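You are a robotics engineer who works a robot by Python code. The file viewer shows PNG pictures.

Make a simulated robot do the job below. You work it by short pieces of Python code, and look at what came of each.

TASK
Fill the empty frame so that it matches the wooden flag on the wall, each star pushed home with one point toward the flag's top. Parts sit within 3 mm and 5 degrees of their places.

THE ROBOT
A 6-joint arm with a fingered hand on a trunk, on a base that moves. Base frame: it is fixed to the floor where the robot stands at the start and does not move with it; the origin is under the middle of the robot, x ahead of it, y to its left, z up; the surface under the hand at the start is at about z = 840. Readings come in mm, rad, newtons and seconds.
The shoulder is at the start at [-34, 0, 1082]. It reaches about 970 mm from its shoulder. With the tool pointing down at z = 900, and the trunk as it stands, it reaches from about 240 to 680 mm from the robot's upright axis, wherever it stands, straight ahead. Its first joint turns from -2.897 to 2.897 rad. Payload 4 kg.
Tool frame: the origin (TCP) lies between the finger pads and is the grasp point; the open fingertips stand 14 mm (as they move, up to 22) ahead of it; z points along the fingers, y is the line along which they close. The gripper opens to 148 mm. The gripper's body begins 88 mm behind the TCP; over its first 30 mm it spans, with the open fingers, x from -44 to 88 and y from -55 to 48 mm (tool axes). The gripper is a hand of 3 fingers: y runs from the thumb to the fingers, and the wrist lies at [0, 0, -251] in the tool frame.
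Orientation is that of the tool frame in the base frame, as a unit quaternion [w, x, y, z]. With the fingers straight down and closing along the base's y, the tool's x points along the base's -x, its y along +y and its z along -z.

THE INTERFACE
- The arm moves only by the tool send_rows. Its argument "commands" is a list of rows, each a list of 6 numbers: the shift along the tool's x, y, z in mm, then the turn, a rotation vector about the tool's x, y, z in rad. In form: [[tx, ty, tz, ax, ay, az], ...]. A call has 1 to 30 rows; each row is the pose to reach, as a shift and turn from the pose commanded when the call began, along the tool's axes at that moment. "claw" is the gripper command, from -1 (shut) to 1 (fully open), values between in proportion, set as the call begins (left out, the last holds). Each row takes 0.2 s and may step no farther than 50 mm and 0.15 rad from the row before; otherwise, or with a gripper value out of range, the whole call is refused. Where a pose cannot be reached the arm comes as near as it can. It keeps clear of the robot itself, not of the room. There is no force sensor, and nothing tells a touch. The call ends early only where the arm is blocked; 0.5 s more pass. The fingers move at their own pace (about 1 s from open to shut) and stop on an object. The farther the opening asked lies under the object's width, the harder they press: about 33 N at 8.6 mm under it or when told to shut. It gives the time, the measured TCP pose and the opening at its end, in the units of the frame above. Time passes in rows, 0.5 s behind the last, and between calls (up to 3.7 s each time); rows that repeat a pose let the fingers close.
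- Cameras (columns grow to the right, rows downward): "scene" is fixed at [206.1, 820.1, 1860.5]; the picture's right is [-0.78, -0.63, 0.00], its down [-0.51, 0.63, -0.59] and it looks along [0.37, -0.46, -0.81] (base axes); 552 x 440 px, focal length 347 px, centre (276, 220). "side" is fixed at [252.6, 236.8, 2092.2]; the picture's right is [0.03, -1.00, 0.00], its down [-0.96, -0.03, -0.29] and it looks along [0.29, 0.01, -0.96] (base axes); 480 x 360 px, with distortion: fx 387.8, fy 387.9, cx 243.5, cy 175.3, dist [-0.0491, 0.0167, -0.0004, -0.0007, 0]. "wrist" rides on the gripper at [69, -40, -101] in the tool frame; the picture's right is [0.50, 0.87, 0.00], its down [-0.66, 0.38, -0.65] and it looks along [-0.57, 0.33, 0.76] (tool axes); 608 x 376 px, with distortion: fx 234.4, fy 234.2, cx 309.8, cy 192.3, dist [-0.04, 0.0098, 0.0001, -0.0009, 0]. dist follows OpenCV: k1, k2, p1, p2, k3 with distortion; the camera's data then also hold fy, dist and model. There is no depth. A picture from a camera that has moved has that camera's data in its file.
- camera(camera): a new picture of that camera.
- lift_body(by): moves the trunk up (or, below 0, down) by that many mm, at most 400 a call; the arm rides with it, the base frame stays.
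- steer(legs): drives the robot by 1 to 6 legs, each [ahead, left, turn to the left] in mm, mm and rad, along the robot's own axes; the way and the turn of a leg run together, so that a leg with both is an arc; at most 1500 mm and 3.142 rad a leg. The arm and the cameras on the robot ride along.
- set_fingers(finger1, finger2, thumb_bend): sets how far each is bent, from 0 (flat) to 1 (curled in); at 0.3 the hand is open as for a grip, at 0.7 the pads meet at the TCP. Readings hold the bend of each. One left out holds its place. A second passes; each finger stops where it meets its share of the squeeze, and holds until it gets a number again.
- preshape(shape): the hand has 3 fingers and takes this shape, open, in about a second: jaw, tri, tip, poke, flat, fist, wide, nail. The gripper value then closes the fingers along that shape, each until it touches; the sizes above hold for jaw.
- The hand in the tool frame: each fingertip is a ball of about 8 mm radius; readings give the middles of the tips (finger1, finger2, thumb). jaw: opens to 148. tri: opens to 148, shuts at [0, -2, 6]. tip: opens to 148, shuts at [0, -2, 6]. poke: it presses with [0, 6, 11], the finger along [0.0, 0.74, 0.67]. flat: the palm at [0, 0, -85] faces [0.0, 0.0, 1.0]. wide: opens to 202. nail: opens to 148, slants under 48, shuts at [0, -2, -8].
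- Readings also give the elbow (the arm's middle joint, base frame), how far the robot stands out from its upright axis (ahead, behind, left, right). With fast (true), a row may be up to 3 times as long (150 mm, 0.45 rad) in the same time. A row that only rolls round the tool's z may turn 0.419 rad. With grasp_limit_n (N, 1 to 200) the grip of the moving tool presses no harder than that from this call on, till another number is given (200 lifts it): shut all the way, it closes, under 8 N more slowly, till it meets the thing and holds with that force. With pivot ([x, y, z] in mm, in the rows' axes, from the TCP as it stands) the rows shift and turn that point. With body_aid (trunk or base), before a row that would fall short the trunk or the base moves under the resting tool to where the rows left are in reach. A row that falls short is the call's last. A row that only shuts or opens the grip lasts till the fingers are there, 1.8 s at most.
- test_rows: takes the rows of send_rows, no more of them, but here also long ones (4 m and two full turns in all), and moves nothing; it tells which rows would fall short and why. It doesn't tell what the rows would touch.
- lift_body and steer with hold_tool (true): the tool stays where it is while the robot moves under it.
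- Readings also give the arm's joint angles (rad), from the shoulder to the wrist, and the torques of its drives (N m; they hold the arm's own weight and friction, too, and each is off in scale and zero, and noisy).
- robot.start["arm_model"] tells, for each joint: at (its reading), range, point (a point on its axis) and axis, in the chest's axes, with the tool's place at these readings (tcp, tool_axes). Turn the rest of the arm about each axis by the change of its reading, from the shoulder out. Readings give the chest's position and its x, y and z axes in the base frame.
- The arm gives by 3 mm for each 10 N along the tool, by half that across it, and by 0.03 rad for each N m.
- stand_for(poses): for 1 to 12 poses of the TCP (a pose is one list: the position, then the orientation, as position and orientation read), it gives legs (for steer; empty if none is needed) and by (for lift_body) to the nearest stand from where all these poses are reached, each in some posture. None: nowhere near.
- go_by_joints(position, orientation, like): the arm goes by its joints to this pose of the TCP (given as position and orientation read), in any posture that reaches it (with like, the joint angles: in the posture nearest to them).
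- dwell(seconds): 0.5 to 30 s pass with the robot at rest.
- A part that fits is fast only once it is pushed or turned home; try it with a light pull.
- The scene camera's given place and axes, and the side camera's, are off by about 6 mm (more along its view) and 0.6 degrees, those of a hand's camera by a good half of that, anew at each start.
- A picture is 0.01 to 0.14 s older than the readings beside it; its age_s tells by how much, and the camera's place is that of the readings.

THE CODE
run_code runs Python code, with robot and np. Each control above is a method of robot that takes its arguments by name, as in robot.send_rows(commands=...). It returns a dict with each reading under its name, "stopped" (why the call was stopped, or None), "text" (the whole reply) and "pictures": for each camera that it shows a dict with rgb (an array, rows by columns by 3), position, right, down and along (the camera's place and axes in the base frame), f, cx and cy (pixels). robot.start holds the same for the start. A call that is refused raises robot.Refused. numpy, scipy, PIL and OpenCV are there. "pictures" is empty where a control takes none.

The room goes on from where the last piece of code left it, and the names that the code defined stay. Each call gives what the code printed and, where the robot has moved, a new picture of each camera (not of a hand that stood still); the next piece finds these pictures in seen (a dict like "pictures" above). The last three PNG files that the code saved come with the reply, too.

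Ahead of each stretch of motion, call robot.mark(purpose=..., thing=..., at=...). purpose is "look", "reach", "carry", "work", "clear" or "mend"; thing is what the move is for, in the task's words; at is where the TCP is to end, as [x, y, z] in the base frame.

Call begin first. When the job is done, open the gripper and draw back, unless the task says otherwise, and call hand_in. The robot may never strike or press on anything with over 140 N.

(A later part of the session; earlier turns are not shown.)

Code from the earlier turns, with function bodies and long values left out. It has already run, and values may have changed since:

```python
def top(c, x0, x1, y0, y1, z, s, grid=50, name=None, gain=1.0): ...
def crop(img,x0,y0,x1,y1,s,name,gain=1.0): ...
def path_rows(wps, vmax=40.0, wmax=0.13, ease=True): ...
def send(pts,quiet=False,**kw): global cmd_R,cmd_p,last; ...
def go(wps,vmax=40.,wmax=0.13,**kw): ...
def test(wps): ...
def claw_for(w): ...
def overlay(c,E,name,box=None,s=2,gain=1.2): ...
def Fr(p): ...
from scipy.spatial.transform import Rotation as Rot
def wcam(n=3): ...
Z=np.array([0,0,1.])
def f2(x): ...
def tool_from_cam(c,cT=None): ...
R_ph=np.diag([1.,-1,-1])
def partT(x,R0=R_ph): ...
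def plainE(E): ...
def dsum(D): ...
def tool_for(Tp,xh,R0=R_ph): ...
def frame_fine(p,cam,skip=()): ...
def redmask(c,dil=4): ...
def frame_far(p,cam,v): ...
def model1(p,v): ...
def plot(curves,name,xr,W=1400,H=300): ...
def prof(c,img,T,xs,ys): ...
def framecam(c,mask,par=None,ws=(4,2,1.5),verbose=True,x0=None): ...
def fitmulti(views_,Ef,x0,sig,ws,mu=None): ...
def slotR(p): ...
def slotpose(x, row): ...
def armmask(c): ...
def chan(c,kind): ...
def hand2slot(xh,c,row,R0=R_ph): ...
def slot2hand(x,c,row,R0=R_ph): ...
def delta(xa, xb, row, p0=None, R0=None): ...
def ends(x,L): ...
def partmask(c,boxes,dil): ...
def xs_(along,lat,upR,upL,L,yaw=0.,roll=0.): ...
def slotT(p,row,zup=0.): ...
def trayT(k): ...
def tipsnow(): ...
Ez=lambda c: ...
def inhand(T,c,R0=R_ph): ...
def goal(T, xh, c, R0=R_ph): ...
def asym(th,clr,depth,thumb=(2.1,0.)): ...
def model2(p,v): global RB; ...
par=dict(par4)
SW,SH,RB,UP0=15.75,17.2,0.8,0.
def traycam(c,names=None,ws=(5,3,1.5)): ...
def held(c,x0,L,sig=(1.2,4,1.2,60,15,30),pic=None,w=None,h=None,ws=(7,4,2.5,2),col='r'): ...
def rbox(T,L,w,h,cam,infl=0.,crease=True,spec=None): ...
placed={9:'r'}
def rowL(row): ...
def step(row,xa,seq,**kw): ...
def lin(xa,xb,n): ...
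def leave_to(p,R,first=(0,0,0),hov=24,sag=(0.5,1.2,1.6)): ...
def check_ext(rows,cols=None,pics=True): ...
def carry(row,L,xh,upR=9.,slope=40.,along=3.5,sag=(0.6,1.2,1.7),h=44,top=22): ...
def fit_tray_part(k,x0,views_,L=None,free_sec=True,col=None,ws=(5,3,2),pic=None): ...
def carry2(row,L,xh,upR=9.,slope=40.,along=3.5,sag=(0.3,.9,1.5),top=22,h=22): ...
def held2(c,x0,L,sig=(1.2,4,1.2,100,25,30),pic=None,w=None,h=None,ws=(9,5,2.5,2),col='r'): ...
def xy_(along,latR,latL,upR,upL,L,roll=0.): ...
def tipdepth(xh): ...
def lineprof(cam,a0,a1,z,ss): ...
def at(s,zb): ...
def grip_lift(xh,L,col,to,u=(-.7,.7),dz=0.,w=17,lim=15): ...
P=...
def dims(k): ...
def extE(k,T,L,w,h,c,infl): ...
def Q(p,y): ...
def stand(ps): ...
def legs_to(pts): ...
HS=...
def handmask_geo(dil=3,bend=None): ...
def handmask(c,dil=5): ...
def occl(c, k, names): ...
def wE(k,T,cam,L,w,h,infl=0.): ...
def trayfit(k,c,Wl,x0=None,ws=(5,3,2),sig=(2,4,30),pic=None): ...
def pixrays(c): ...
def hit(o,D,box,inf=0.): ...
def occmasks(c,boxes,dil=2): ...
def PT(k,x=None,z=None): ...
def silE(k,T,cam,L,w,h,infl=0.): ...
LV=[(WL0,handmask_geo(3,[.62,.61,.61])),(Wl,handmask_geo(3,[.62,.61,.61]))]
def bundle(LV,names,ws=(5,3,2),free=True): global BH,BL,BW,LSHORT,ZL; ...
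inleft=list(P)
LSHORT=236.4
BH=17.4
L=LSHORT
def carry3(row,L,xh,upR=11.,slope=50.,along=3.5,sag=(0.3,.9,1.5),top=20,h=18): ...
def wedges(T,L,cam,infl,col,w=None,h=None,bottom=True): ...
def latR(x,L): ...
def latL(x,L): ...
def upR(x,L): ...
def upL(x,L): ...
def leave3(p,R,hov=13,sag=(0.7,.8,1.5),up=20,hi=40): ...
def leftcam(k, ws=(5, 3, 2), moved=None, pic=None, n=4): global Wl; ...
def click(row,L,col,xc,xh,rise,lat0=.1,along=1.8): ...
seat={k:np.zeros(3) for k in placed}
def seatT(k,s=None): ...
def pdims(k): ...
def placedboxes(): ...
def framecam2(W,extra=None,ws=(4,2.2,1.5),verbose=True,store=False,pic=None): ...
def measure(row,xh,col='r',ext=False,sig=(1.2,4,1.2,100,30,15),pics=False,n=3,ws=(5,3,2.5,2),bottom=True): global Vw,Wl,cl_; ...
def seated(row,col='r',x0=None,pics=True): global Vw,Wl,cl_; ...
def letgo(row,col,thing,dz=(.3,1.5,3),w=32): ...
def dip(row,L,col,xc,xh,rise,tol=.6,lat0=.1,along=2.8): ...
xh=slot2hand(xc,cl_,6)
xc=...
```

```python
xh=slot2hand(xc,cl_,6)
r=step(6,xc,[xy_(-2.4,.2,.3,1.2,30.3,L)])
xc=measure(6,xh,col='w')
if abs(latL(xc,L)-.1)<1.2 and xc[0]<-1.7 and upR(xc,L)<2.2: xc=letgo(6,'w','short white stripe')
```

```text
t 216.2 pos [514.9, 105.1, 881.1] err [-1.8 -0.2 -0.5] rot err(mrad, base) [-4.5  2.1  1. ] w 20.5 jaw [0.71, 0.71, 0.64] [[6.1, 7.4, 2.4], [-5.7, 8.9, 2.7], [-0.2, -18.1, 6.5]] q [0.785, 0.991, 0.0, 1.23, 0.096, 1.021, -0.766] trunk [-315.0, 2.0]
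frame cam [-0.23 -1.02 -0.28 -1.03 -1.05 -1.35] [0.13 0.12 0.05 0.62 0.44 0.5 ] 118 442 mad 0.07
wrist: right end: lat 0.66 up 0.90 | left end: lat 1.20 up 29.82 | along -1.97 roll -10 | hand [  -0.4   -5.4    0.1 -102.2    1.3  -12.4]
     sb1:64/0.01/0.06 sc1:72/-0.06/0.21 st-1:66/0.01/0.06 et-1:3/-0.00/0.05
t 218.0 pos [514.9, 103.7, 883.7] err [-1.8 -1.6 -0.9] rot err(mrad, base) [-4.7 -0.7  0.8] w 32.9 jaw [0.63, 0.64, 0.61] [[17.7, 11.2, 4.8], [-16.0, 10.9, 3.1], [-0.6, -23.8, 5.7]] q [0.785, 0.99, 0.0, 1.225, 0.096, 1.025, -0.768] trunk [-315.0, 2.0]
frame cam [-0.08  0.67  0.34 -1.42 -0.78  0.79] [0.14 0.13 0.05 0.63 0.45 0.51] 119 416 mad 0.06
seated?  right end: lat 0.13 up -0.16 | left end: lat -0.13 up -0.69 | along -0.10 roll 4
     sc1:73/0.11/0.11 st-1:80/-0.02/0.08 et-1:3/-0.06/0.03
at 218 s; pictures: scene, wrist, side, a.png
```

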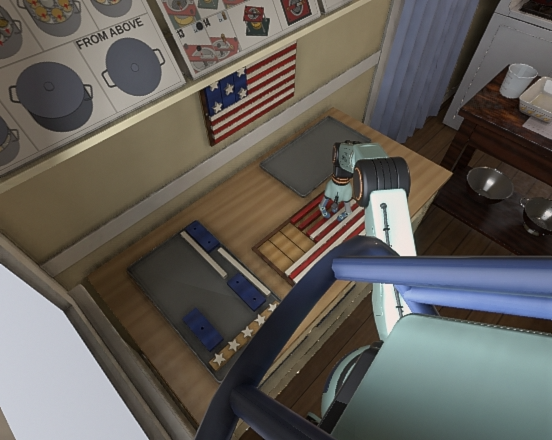

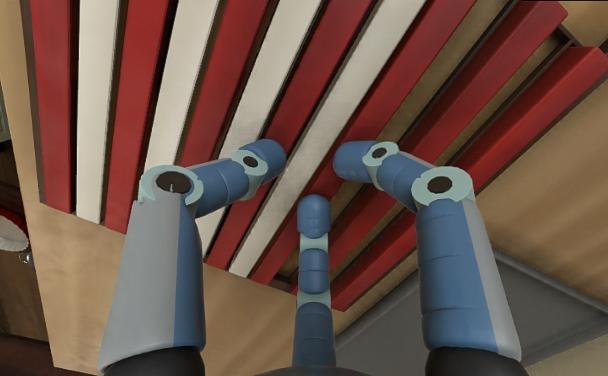

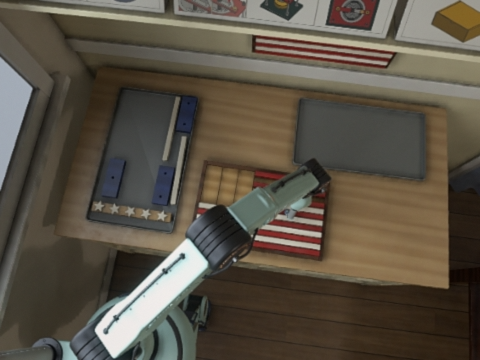

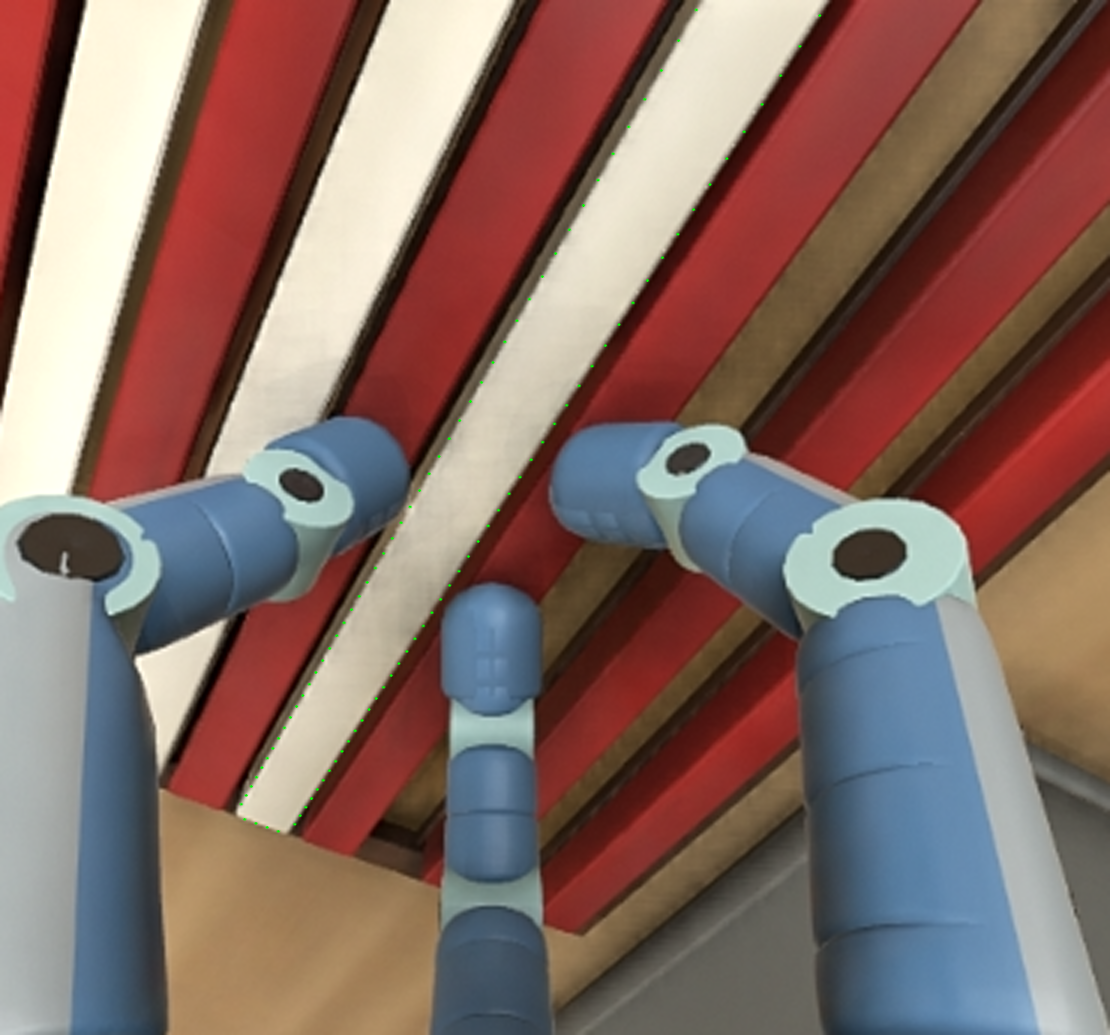

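```python
placed[6]='w'; seat[6]=np.zeros(3); P['Wc'][0]=629.5; P['Wc'][1]=467.4
def slide_in(k,gap,c,w2=SW/2,ty=-24.0,tz=5.9,Dend=16.3,zend=2.1,dx=0.,hn=0.):
    # the thumb dips into the gap, then follows the neighbour's edge down while it pushes the part aside
    D0=gap/2; h0=np.sqrt(8.8**2-(D0+.8)**2)-.8+.4+hn/2
    p,R=goal(PT(k),[dx,ty+(gap-D0)+w2,tz+h0,0,0,0],c); yv=R[:,1]; hend=zend-tz
    pts=[(p+[0,0,3],R),(p,R)]
    for t,hh in ((.25,.14),(.5,.37),(.75,.68),(1,1)):
        pts.append((p+yv*(Dend-D0)*t+Z*(hend-h0)*hh,R))
    r=send(pts); return Dend+8-gap
p,R=tool_for(PT('Wb'),[0,-11.5,12.4,0,0,0])
robot.mark(purpose='reach',thing='short white stripe',at=[float(v) for v in p+[1.4,11.6,-10.3]])
wps=leave3(p,R,hov=8,sag=(1.2,1.6,1.3),up=12,hi=26); r=go(wps[1:])
Wl=wcam(4); LV.append((Wl,handmask_geo(3)))
cs=bundle([LV[2],LV[-2],LV[-1]],['Wb','Wc','B2','B3'],ws=(6,4,2.5,2),free=False); c=cs[-1]
print(inhand(PT('Wb'),c).round(1))
E={}
for k in inleft: E.update({k+a:e[:2] for a,e in rbox(PT(k),*dims(k),c['position'],crease=False).items()})
overlay(c,E,'a.png',s=2,gain=2.2)
```

```text
t 221.5 pos [777.3, 516.5, 882.5] err [-1.4 -0.7  0.2] rot err(mrad, base) [-0.1 -2.  -0.1] w 32.7 jaw [0.61, 0.61, 0.61] [[20.7, 11.9, 5.8], [-20.8, 11.8, 6.3], [-0.6, -23.8, 5.7]] q [-0.016, 1.07, 0.0, 1.004, -0.002, 0.997, -1.487] trunk [-315.0, 2.0]
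Wb [ 776.   504.7 -117.4] [0.5 0.4 1.6] 0st1:0.0 0sb-1:-0.1 1st1:-0.0 1sb-1:0.1 1eb1:-0.0 2sb1:-0.0 2st-1:0.0 2et-1:-0.0
Wc [626.9 468.3 -82.6] [0.4 0.5 2.2] 1st1:0.2 1sb-1:0.0 1et-1:-0.2 2st1:0.1 2sb-1:-1.4 2et-1:0.1
B2 [ 571.8  514.2 -109.9] [0.5 0.5 4.5] 1st-1:0.0 1et-1:-0.0
B3 [ 828.6  456.7 -117.5] [0.4 0.5 2.1] 0st1:0.1 0eb1:0.2 0et-1:-0.3 1st1:-0.6 1eb1:0.5 1et-1:0.2 2st1:0.1 2st-1:-0.0 2eb1:-0.2 2et-1:-1.4
z,L,BW,BL,BH,infl [860.62 236.4   51.3  129.78  17.4   -0.3 ] [0.01 0.02 0.02 0.02 0.01 0.  ]
[[-0.75  0.82  0.35  1.78  0.58  1.39]
 [ 0.44  0.   -1.14  1.01  3.   -3.36]
 [ 0.11  0.4  -0.48 -1.59 -1.98  3.03]]
[  2.  -12.5  21.6  -0.9   1.9  -2.1]
at 222 s; pictures: scene, wrist, side, a.png
```

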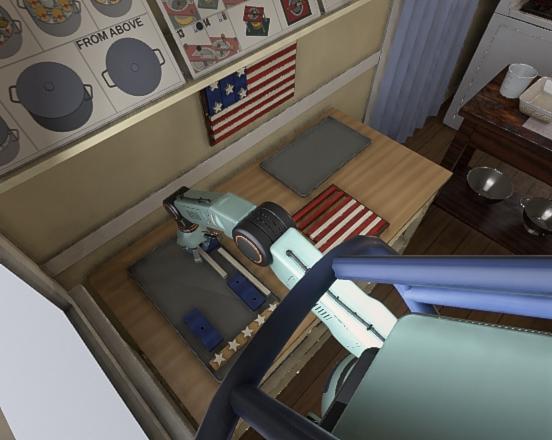

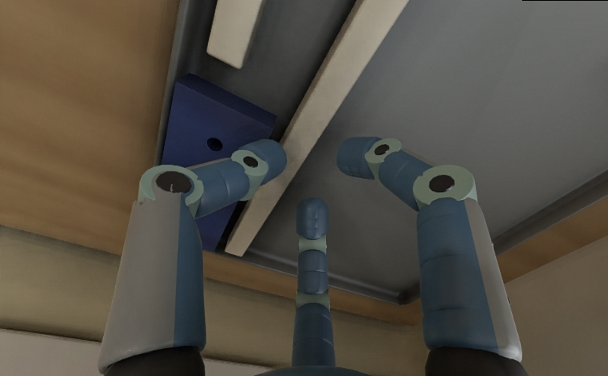

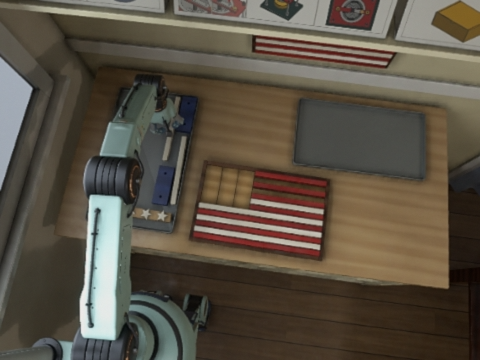

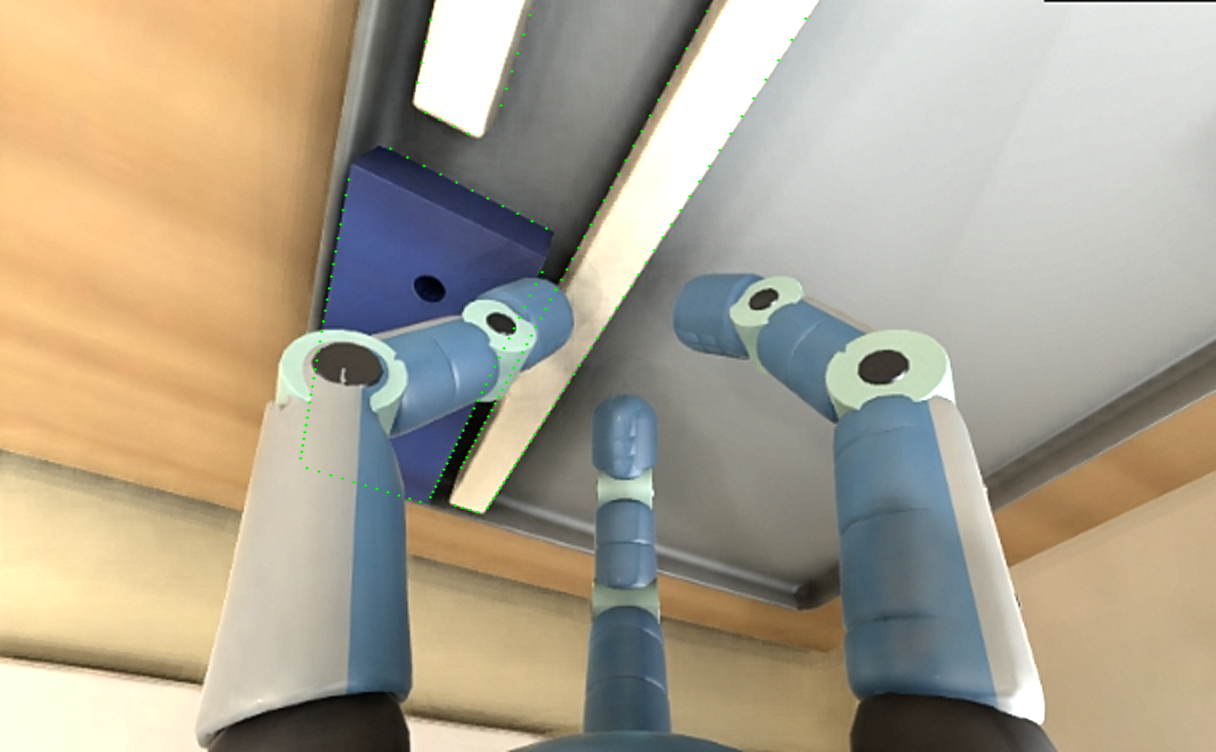

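```python
s=slide_in('Wb',8.0,c)
c,xh=leftcam('Wb',moved=np.array(P['Wb'])+[s*.117,s,0],pic='a.png',ws=(10,6,3,2))
```

```text
t 223.1 pos [776.5, 528.4, 861.0] err [-1.6 -0.9 -1.8] rot err(mrad, base) [-1.1 -1.8 -2.2] w 30.3 jaw [0.61, 0.61, 0.62] [[20.7, 11.9, 5.8], [-20.8, 11.8, 6.3], [-0.2, -24.3, 6.8]] q [-0.031, 1.1, 0.0, 1.005, -0.005, 0.963, -1.47] trunk [-315.0, 2.0]
cam [ 0.7 -0.3 -0.8 -0.9 -2.9  3.7] Wb [777.3 519.9 -79.1] (was [ 776.   504.7 -117.4] ) Wbsb1:-0.0 Wbst-1:-0.0 Wbet-1:-0.0
in hand [ -0.3  -7.8   1.    0.7  -0.1 -41.4]
at 223 s; pictures: scene, wrist, side, a.png
```

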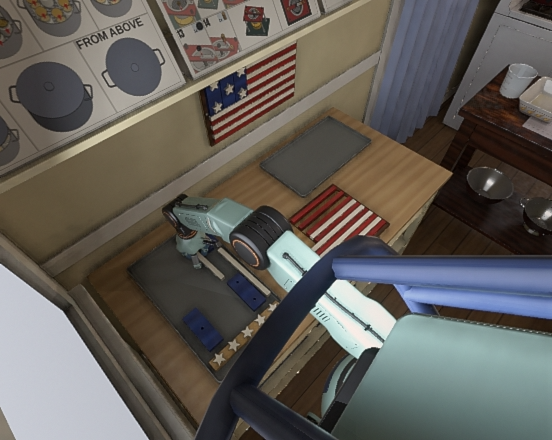

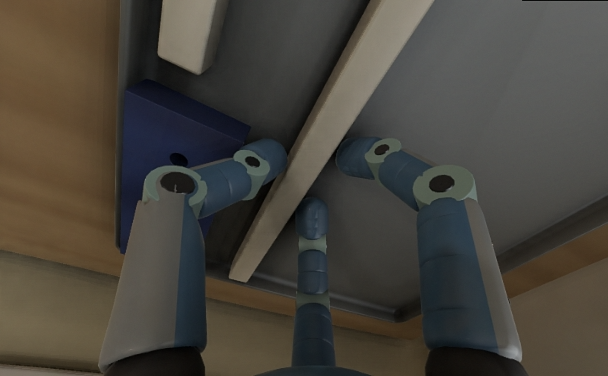

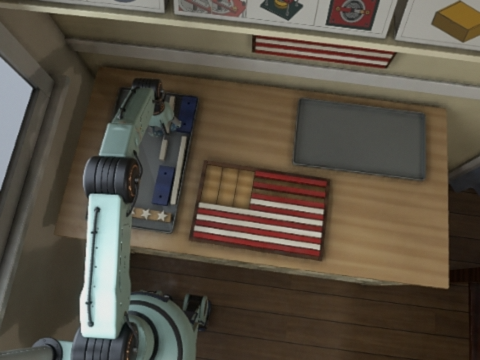

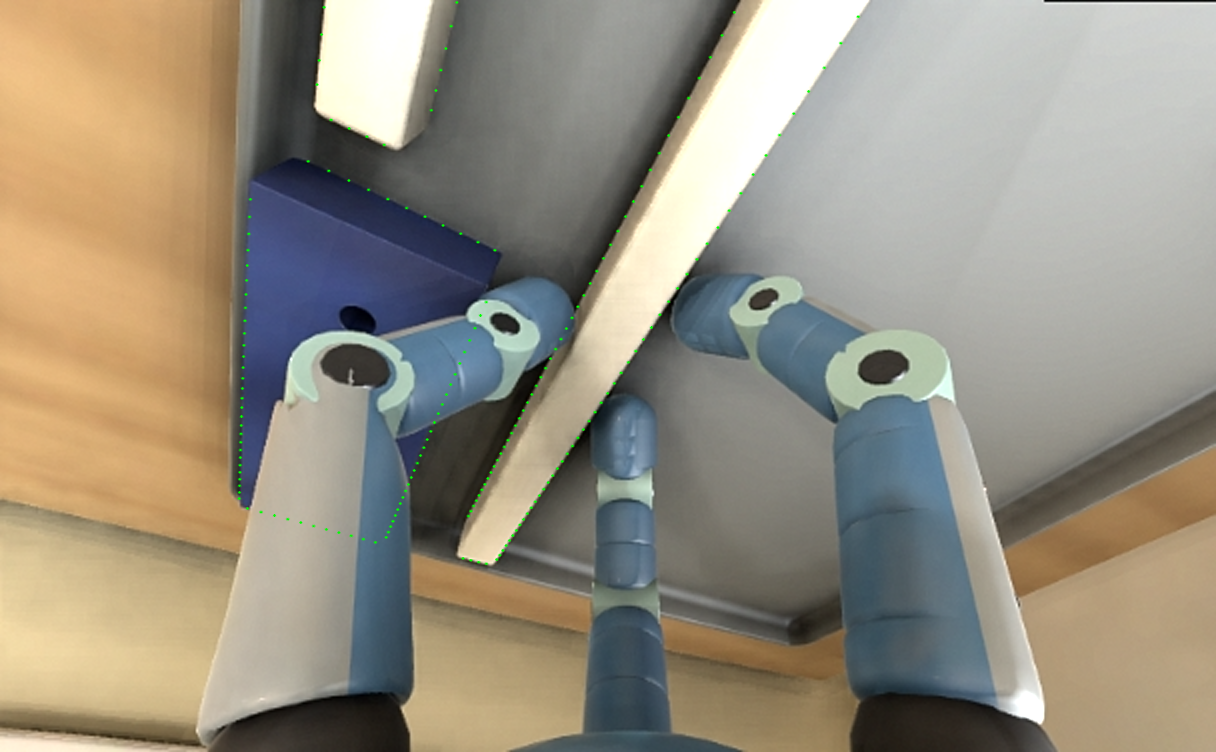

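```python
pto=tool_for(slotpose(xs_(0,0,1,26,L),2),[0,-5.5,2,-70,0,0])[0]
xh,ok=grip_lift(xh,LSHORT,'w',('short white stripe',pto),u=(-.8,-.3),dz=1.0); print(ok)
if ok and xh[2]<3.5:
    inleft.remove('Wb')
    r=go(carry3(2,L,xh,upR=21.5,slope=105,top=16,sag=(1.,1.2,1.),along=2,h=30))
    xc=measure(2,xh,col='w',pics=True); print(tipdepth(slot2hand(xc,cl_,2)))
```

```text
t 224.3 pos [777.8, 529.1, 862.5] err [-0.3 -0.2 -1.3] rot err(mrad, base) [-1.2 -3.8 -2.2] w 20.6 jaw [0.71, 0.71, 0.64] [[6.5, 7.3, 1.9], [-6.4, 8.3, 1.9], [0.3, -18.1, 6.1]] q [-0.033, 1.1, 0.0, 1.002, -0.003, 0.967, -1.47] trunk [-315.0, 2.0]
t 225.4 pos [773.8, 526.8, 890.3] err [-0.3 -1.  -1.5] rot err(mrad, base) [-1.2 -3.8 -2.2] w 19.9 jaw [0.71, 0.7, 0.64] [[6.5, 7.3, 1.9], [-6.4, 8.3, 1.9], [0.3, -18.1, 6.1]] q [-0.03, 1.038, 0.0, 1.042, -0.003, 0.988, -1.473] trunk [-315.0, 2.0]
in hand [ -0.2  -5.1   0.7 -65.1   3.   13.9  -0. ] sb1:64/0.00/0.03 sc1:60/0.06/0.21 st-1:61/-0.02/0.07 et-1:4/0.04/0.03
True
t 229.0 pos [593.2, 97.8, 901.4] err [ 0.3 -1.7 -0.4] rot err(mrad, base) [-2.7 -2.5 -1.3] w 20.2 jaw [0.71, 0.7, 0.64] [[6.4, 7.6, 1.6], [-8.1, 7.6, 2.3], [-0.3, -18.6, 5.9]] q [0.707, 1.112, 0.0, 0.895, 0.096, 1.19, -0.691] trunk [-315.0, 2.0]
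frame cam [ 0.24  1.47  0.03 -0.81 -0.9  -1.05] [0.33 0.32 0.26 1.37 1.1  0.84] 91 311 mad 0.11
wrist: right end: lat -1.03 up 21.56 | left end: lat -2.51 up 46.92 | along 1.26 roll -39 | hand [  -0.1   -6.6    0.5 -103.4    9.3   16.1]
     sb1:64/0.00/0.07 sc1:71/-0.06/0.18 st-1:70/0.05/0.11 et-1:4/-0.01/0.04
[[  5.1 -12.   -3.8]
 [ -9.1 -11.8  -3.2]
 [ -1.6  14.5  -5. ]]
at 229 s; pictures: scene, wrist, side, b.png, a.png
```

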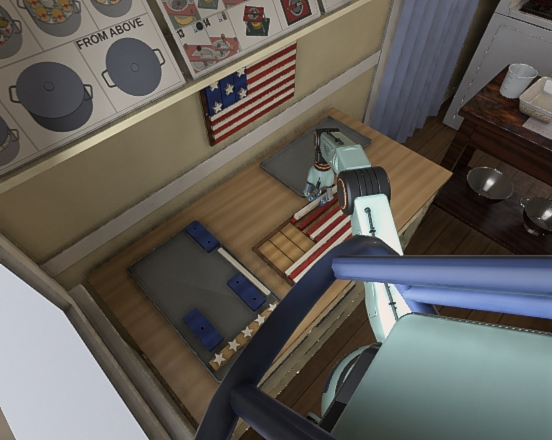

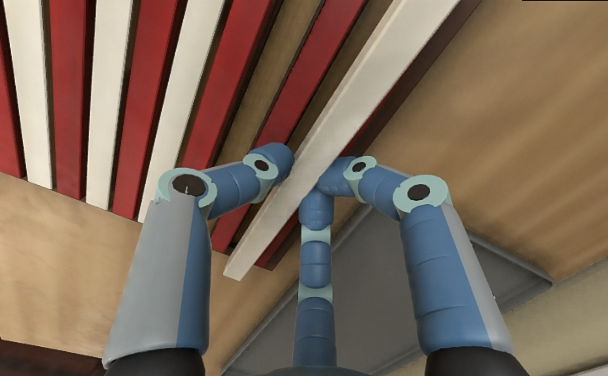

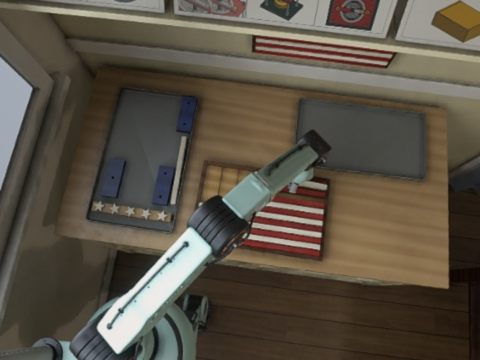

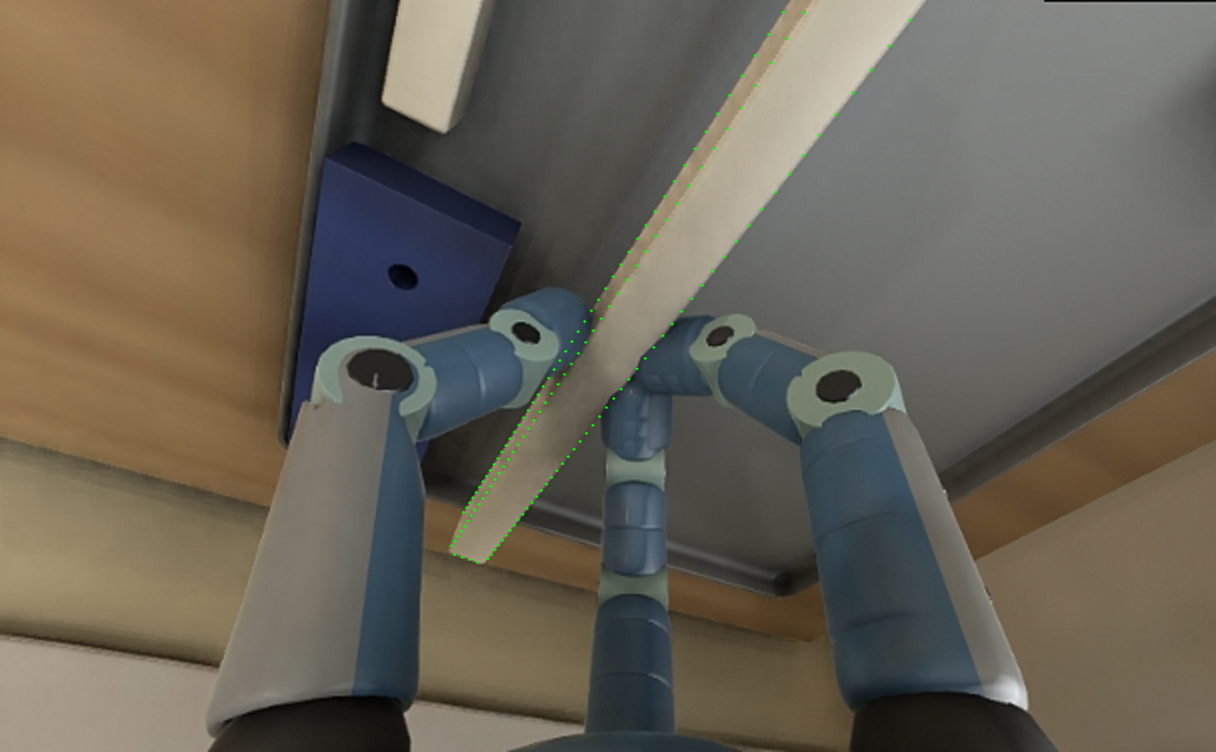

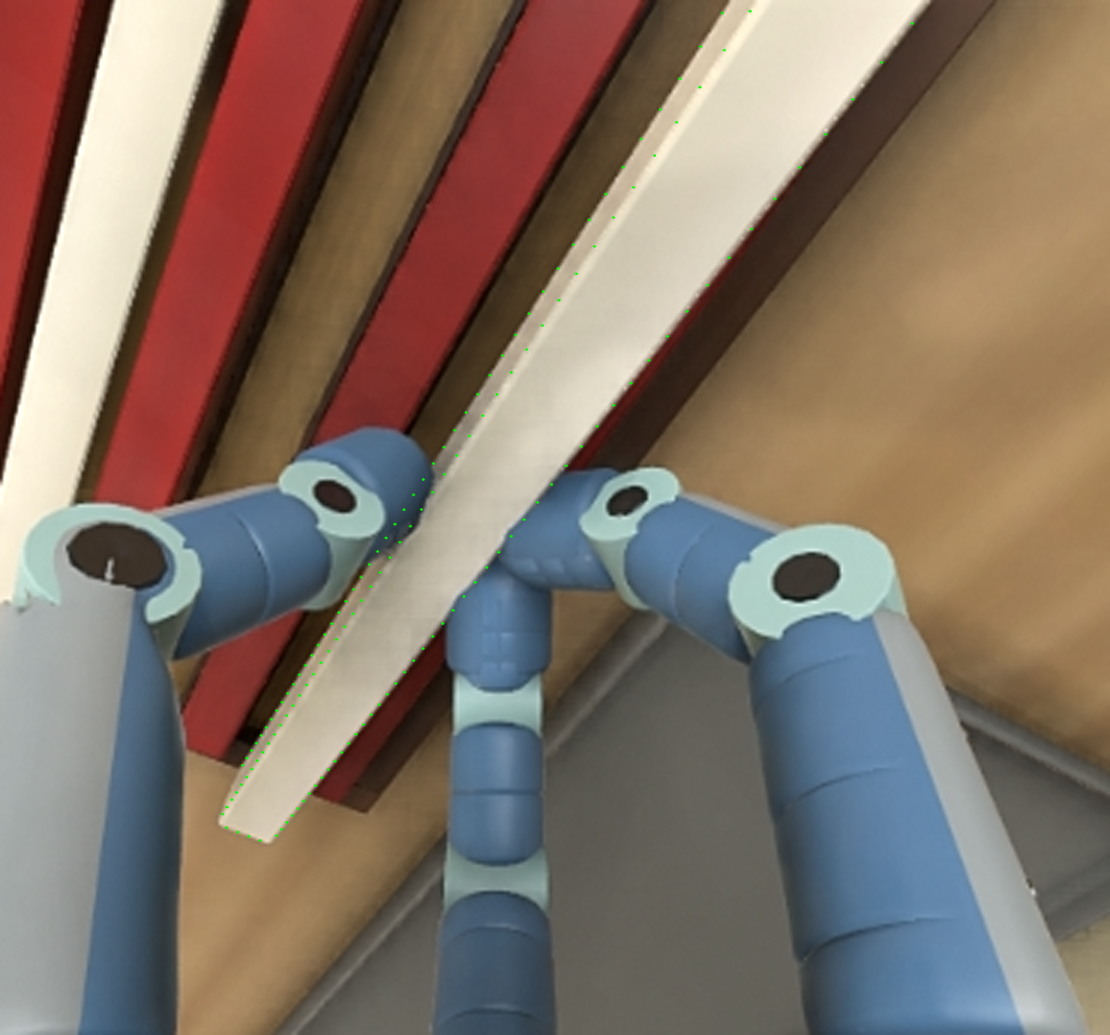

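```python
xc,xh=dip(2,L,'w',xc,xh,28.5,along=1.4)
```

```text
t 229.8 pos [590.8, 98.9, 886.3] err [-0.2 -1.  -0.6] rot err(mrad, base) [-2.8 -2.2 -2.8] w 20.2 jaw [0.71, 0.7, 0.64] [[6.4, 7.6, 1.6], [-8.1, 7.6, 2.3], [-0.3, -18.6, 5.9]] q [0.705, 1.168, 0.0, 0.826, 0.082, 1.243, -0.689] trunk [-315.0, 2.0]
frame cam [ 0.29  0.04  1.19 -1.15 -0.5  -1.94] [0.3  0.31 0.24 1.3  1.02 0.79] 91 315 mad 0.09
wrist: right end: lat 1.24 up 5.19 | left end: lat 1.31 up 34.36 | along 0.81 roll -1 | hand [   0.    -6.6    0.4 -102.2    9.2   15.7]
     sb1:64/-0.01/0.08 sc1:71/-0.04/0.20 st-1:69/0.04/0.09 et-1:4/-0.01/0.01
t 230.8 pos [592.1, 98.4, 881.8] err [-0.1 -1.4 -0.5] rot err(mrad, base) [ 2.8 -6.4 -0. ] w 20.2 jaw [0.71, 0.7, 0.64] [[6.4, 7.6, 1.6], [-8.1, 7.6, 2.3], [-0.3, -18.6, 5.9]] q [0.703, 1.176, 0.0, 0.824, 0.082, 1.236, -0.689] trunk [-315.0, 2.0]
frame cam [-1.    0.27  0.27 -0.08 -0.91 -1.22] [0.29 0.31 0.24 1.31 1.   0.79] 94 324 mad 0.10
wrist: right end: lat 0.30 up 1.48 | left end: lat 0.81 up 29.43 | along 1.65 roll 5 | hand [  0.2  -6.5   0.3 -95.5   5.1  15.4]
     sb1:64/0.01/0.05 sc1:71/-0.04/0.22 st-1:68/0.01/0.08 et-1:4/0.02/0.05
at 231 s; pictures: scene, wrist, side
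```

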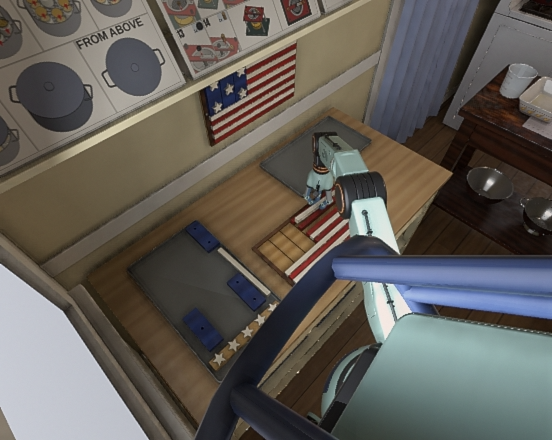

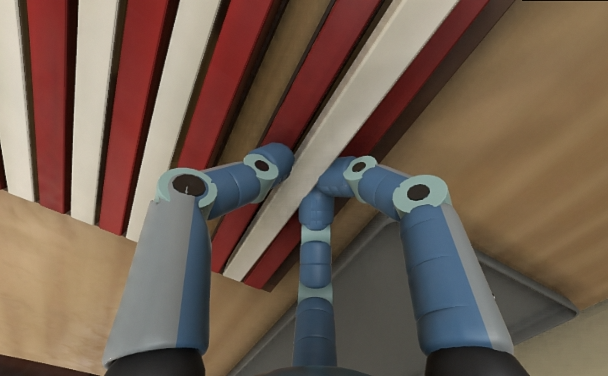

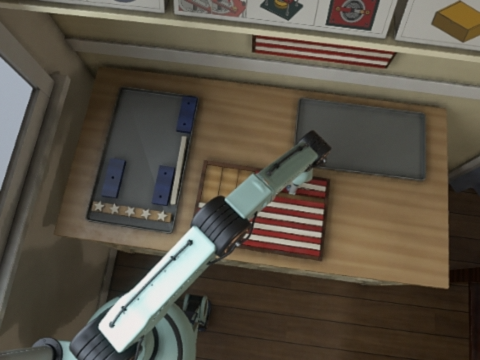

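```python
r=step(2,xc,[xy_(-.8,.1,.1,1.0,29.4,L),xy_(-2.9,.1,.0,.8,29.4,L)])
xc=measure(2,xh,col='w',ext=True)
if abs(latL(xc,L)-.1)<1.2 and xc[0]<-1.7 and upR(xc,L)<2.2: xc=letgo(2,'w','short white stripe',dz=(.3,2,4))
```

```text
t 231.4 pos [591.0, 95.9, 880.7] err [-1.1  0.7 -1.2] rot err(mrad, base) [-2.1  2.3  0.3] w 20.7 jaw [0.71, 0.7, 0.64] [[6.7, 7.2, 2.2], [-8.1, 7.6, 2.3], [-0.3, -18.6, 5.9]] q [0.709, 1.189, 0.0, 0.796, 0.082, 1.251, -0.693] trunk [-315.0, 2.0]
frame cam [ 0.08  0.03 -0.11  0.65  0.72 -1.14] [0.29 0.3  0.23 1.3  1.   0.79] 93 313 mad 0.10
wrist: right end: lat 0.32 up 1.27 | left end: lat 0.58 up 29.46 | along -1.95 roll 7 | hand [  0.3  -6.5   0.3 -94.7   4.7  16.5]
     sb1:63/0.01/0.06 sc1:70/-0.05/0.18 st-1:68/0.02/0.07 et-1:4/0.02/0.04
all:   right end: lat 0.24 up 1.10 | left end: lat 0.74 up 30.07 | along -2.32 roll 8 [-0.   0.8  0.1]
t 233.1 pos [591.1, 92.5, 884.5] err [-1.  -2.7 -1.4] rot err(mrad, base) [-2.1 -0.7  3. ] w 31.7 jaw [0.63, 0.62, 0.61] [[18.9, 12.1, 4.7], [-20.2, 10.5, 5.6], [0.0, -24.2, 6.1]] q [0.71, 1.185, 0.0, 0.792, 0.082, 1.258, -0.693] trunk [-315.0, 2.0]
frame cam [ 0.25 -0.48  0.52 -0.62 -1.41 -1.16] [0.28 0.3  0.23 1.3  1.   0.78] 87 291 mad 0.09
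seated?  right end: lat -0.37 up -0.27 | left end: lat 0.00 up -1.85 | along 0.01 roll 4
     sc1:73/0.09/0.17 st-1:80/-0.00/0.07 et-1:3/0.04/0.00
at 233 s; pictures: scene, wrist, side, a.png
```

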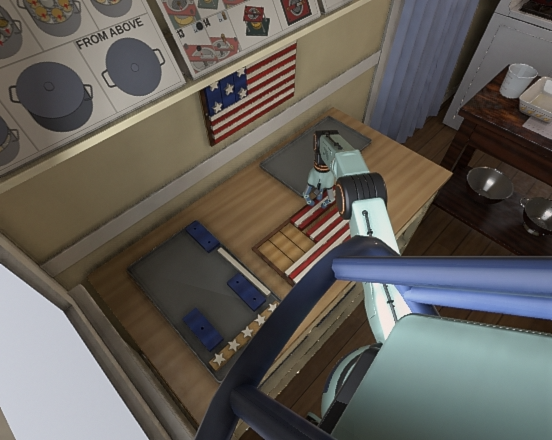

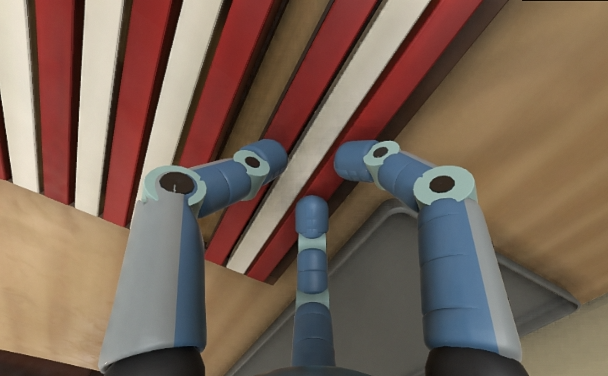

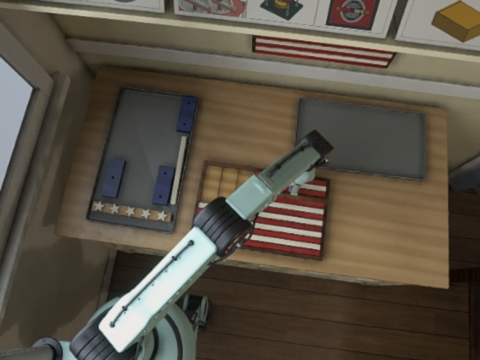

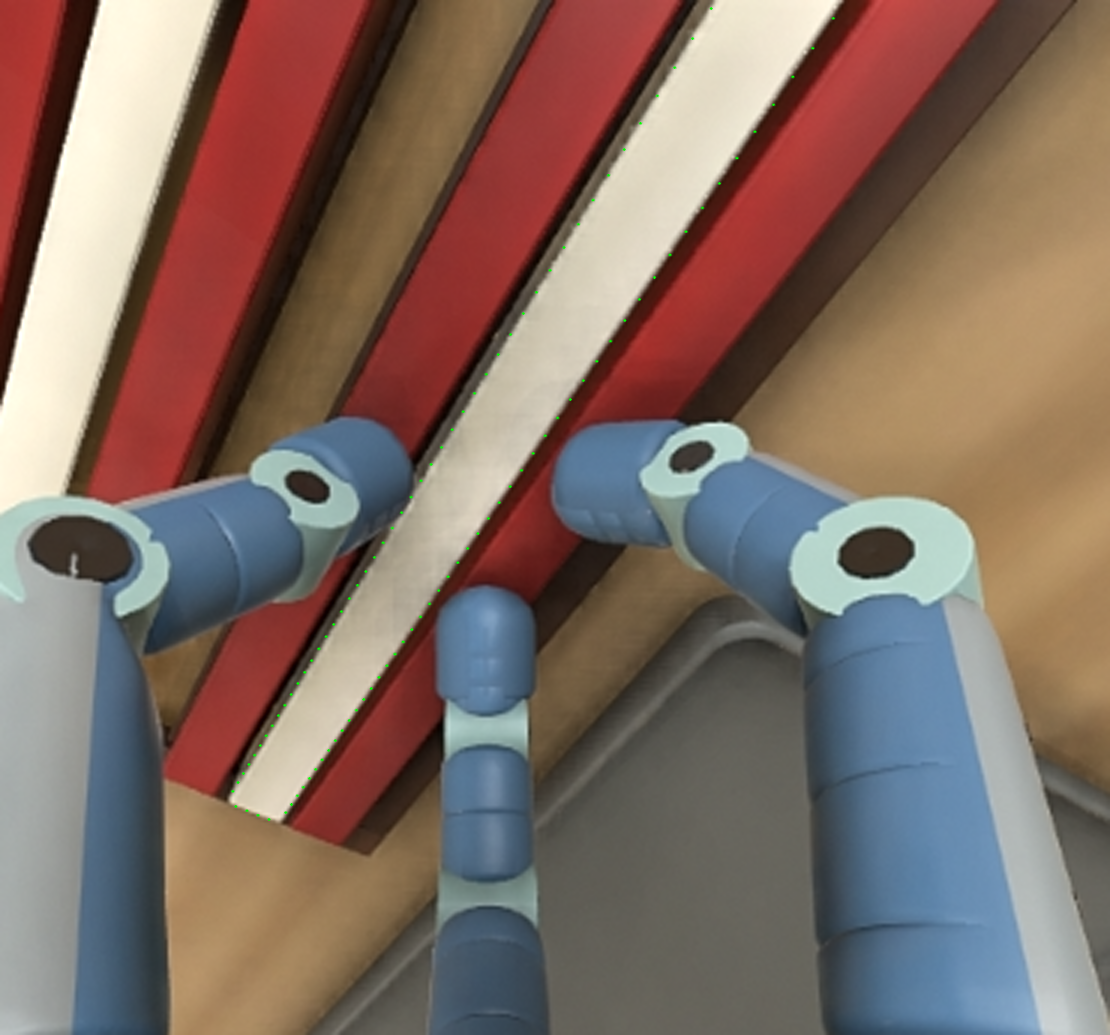

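```python
placed[2]='w'; seat[2]=np.zeros(3)
_slotpose=slotpose
BU={'bl':lambda:par['c1']-27.05,'bm':lambda:(par['c1']+par['c2'])/2,'br':lambda:(par['c2']+par['c3'])/2}
def slot0(row):
    if isinstance(row,str):
        o,U,V=Fr(par); return o+U*BU[row]()+V*3.5*par['pt']+Z*(BH+UP0),np.c_[V,U,Z]
    return slotT(par,row)[0],slotR(par)
def slotpose(x,row):
    pc,R=slot0(row); return pc+R@np.array(x[:3]),R@Rot.from_rotvec(np.array(x[3:6])/1000).as_matrix()
def hand2slot(xh,c,row,R0=R_ph):
    p,R=tool_from_cam(c); ph,Rh=partT(xh,R0); pc,Rs=slot0(row)
    return np.r_[Rs.T@(p+R@ph-pc),1000*Rot.from_matrix(Rs.T@R@Rh).as_rotvec()]
print(slot0('br'),UP0,np.linalg.det(slot0('br')[1]))
p,R=tool_for(PT('B2'),[0,-48+4+25.65,12+7,0,0,0])
robot.mark(purpose='reach',thing='blue block with two holes',at=[float(v) for v in p+[1.5,12,-11]])
wps=leave3(p,R,hov=12,sag=(1.2,1.2,1.3),up=14,hi=30); test(wps)
pts=path_rows(wps[1:],40,.13)
r=send(pts[:2],quiet=True); r=send(pts[2:],claw=claw_for(80))
Wl=wcam(4); crop(Wl['rgb'],0,0,608,376,2,'a.png',2.0)
```

```text
(array([566.95625611, 246.82401928, 866.67473728]), array([[-0.99235183, -0.12344167,  0.        ],
       [ 0.12344167, -0.99235183,  0.        ],
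       [ 0.        ,  0.        ,  1.        ]])) 0.0 0.9999999999999999
every row is in reach
t 237.0 pos [575.3, 532.9, 890.3] err [ 0.3 -0.8 -2.8] rot err(mrad, base) [-2.1 -1.9 -0.2] w 79.0 jaw [0.48, 0.49, 0.48] [[41.0, 23.9, 6.3], [-41.2, 23.7, 6.1], [0.1, -47.6, 6.0]] q [-0.033, 0.623, 0.0, 1.963, -0.007, 0.483, -1.473] trunk [-315.0, 2.0]
at 237 s; pictures: scene, wrist, side, a.png
```

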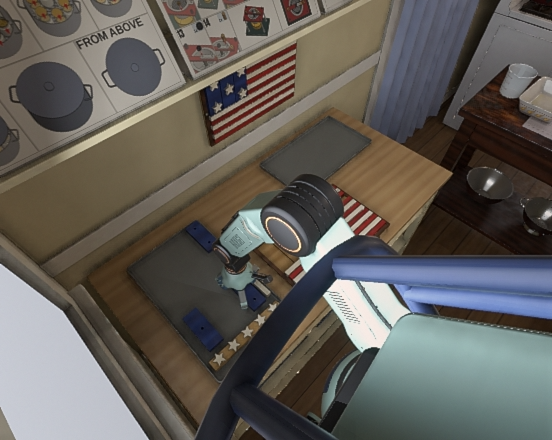

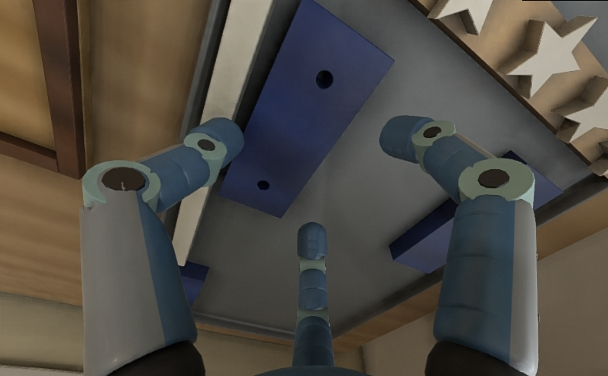

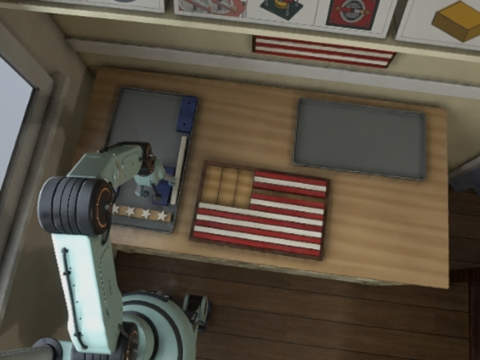

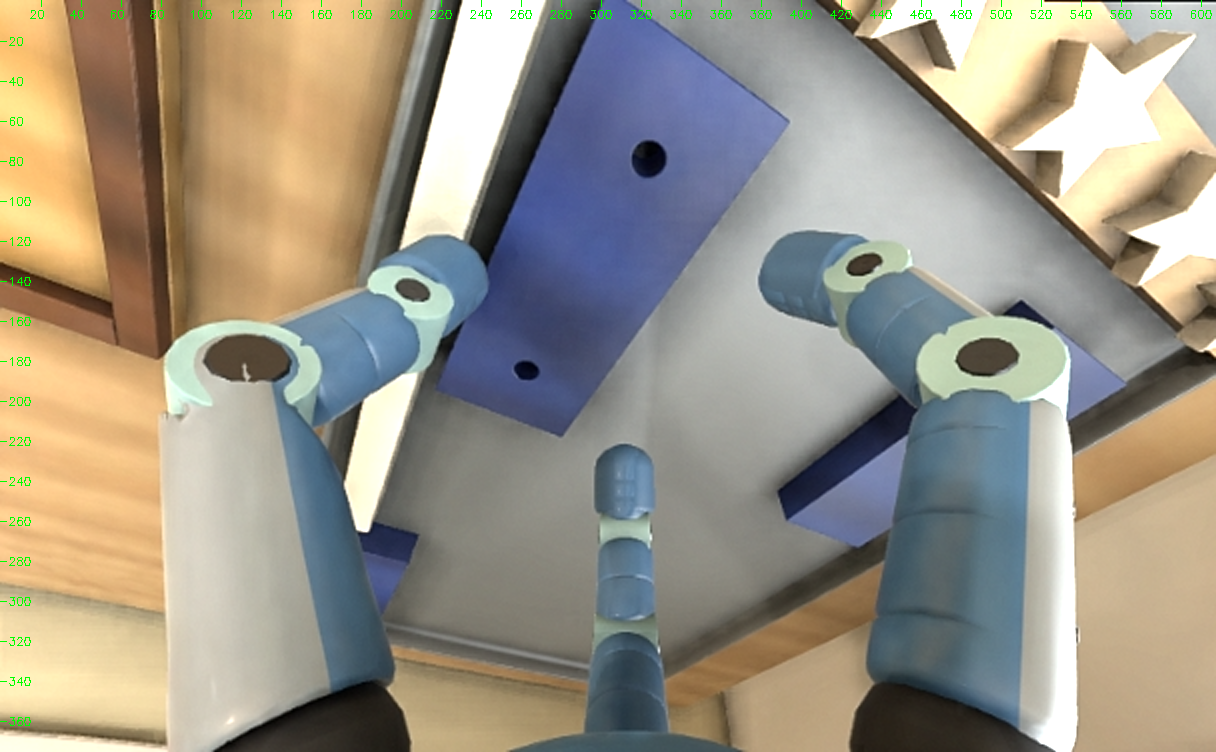

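```python
HS['f1'].insert(0,(.485,[(400,138,21),(433,133,22),(462,168,28),(497,181,38),(497,215,41),(484,350,55)]))
HS['f2'].insert(0,(.485,[(312,238,16),(312,264,15),(313,285,16),(313,312,17),(314,335,20),(314,370,24)]))
HS['th'].insert(0,(.48,[(221,139,22),(205,146,21),(172,176,28),(122,184,39),(122,215,42),(140,350,60)]))
Wl=wcam(8); WB2=Wl; LV.append((Wl,handmask_geo(3)))
cs=bundle([LV[-3],LV[-1]],['Wc','B1','B2','B3'],ws=(6,4,2.5,2),free=True); c=cs[-1]; cB2=c
print(inhand(PT('B2'),c).round(1)); LSHORT=236.4
E={}
for k in inleft: E.update({k+a:e[:2] for a,e in rbox(PT(k),*dims(k),c['position'],crease=False).items()})
c2=dict(c); c2['rgb']=c['rgb']*np.where(LV[-1][1],.6,1)[...,None]
overlay(c2,E,'a.png',s=2,gain=2.2)
T=PT('B2'); top(c,490,650,470,560,T[0][2],7,grid=10,name='b.png',gain=2.5)
print((PT('Wc')[0]-T[0])@T[1])
```

```text
Wc [627.8 467.9 -84.8] [1.1 0.5 1.9] 0st1:0.0 0sb-1:-0.0 0et-1:-0.0 1st1:-0.1 1sb-1:0.1
B1 [ 591.9  683.  -117.4] [0.6 0.7 3.2] 0sb1:0.1 0st-1:-0.0 0et-1:0.2 1sb1:-0.1 1st-1:0.1 1eb1:-0.1 1et-1:-0.2
B2 [ 572.8  514.7 -117.4] [0.5 0.5 2.2] 0st-1:-0.1 0et-1:-0.2 1st1:0.0 1st-1:0.0 1eb1:0.1 1et-1:0.1
B3 [ 827.9  455.5 -117.2] [0.9 0.7 3.1] 0st1:-0.1 0eb1:-0.3 0et-1:0.2 1st-1:0.4 1eb1:0.0
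z,L,BW,BL,BH,infl [860.48 236.61  50.67 128.66  18.42  -0.3 ] [0.54 1.9  0.17 0.38 0.19 0.4 ]
[[ 0.19  0.26 -0.58 -0.39 -1.13 -1.01]
 [-0.05 -0.29  0.52  0.47  2.03  1.19]]
[  1.6 -17.   30.1  -0.4  -0.8   8.3]
[-60.10178084  40.0314304   -1.2196917 ]
at 237 s; pictures: a.png, b.png
```

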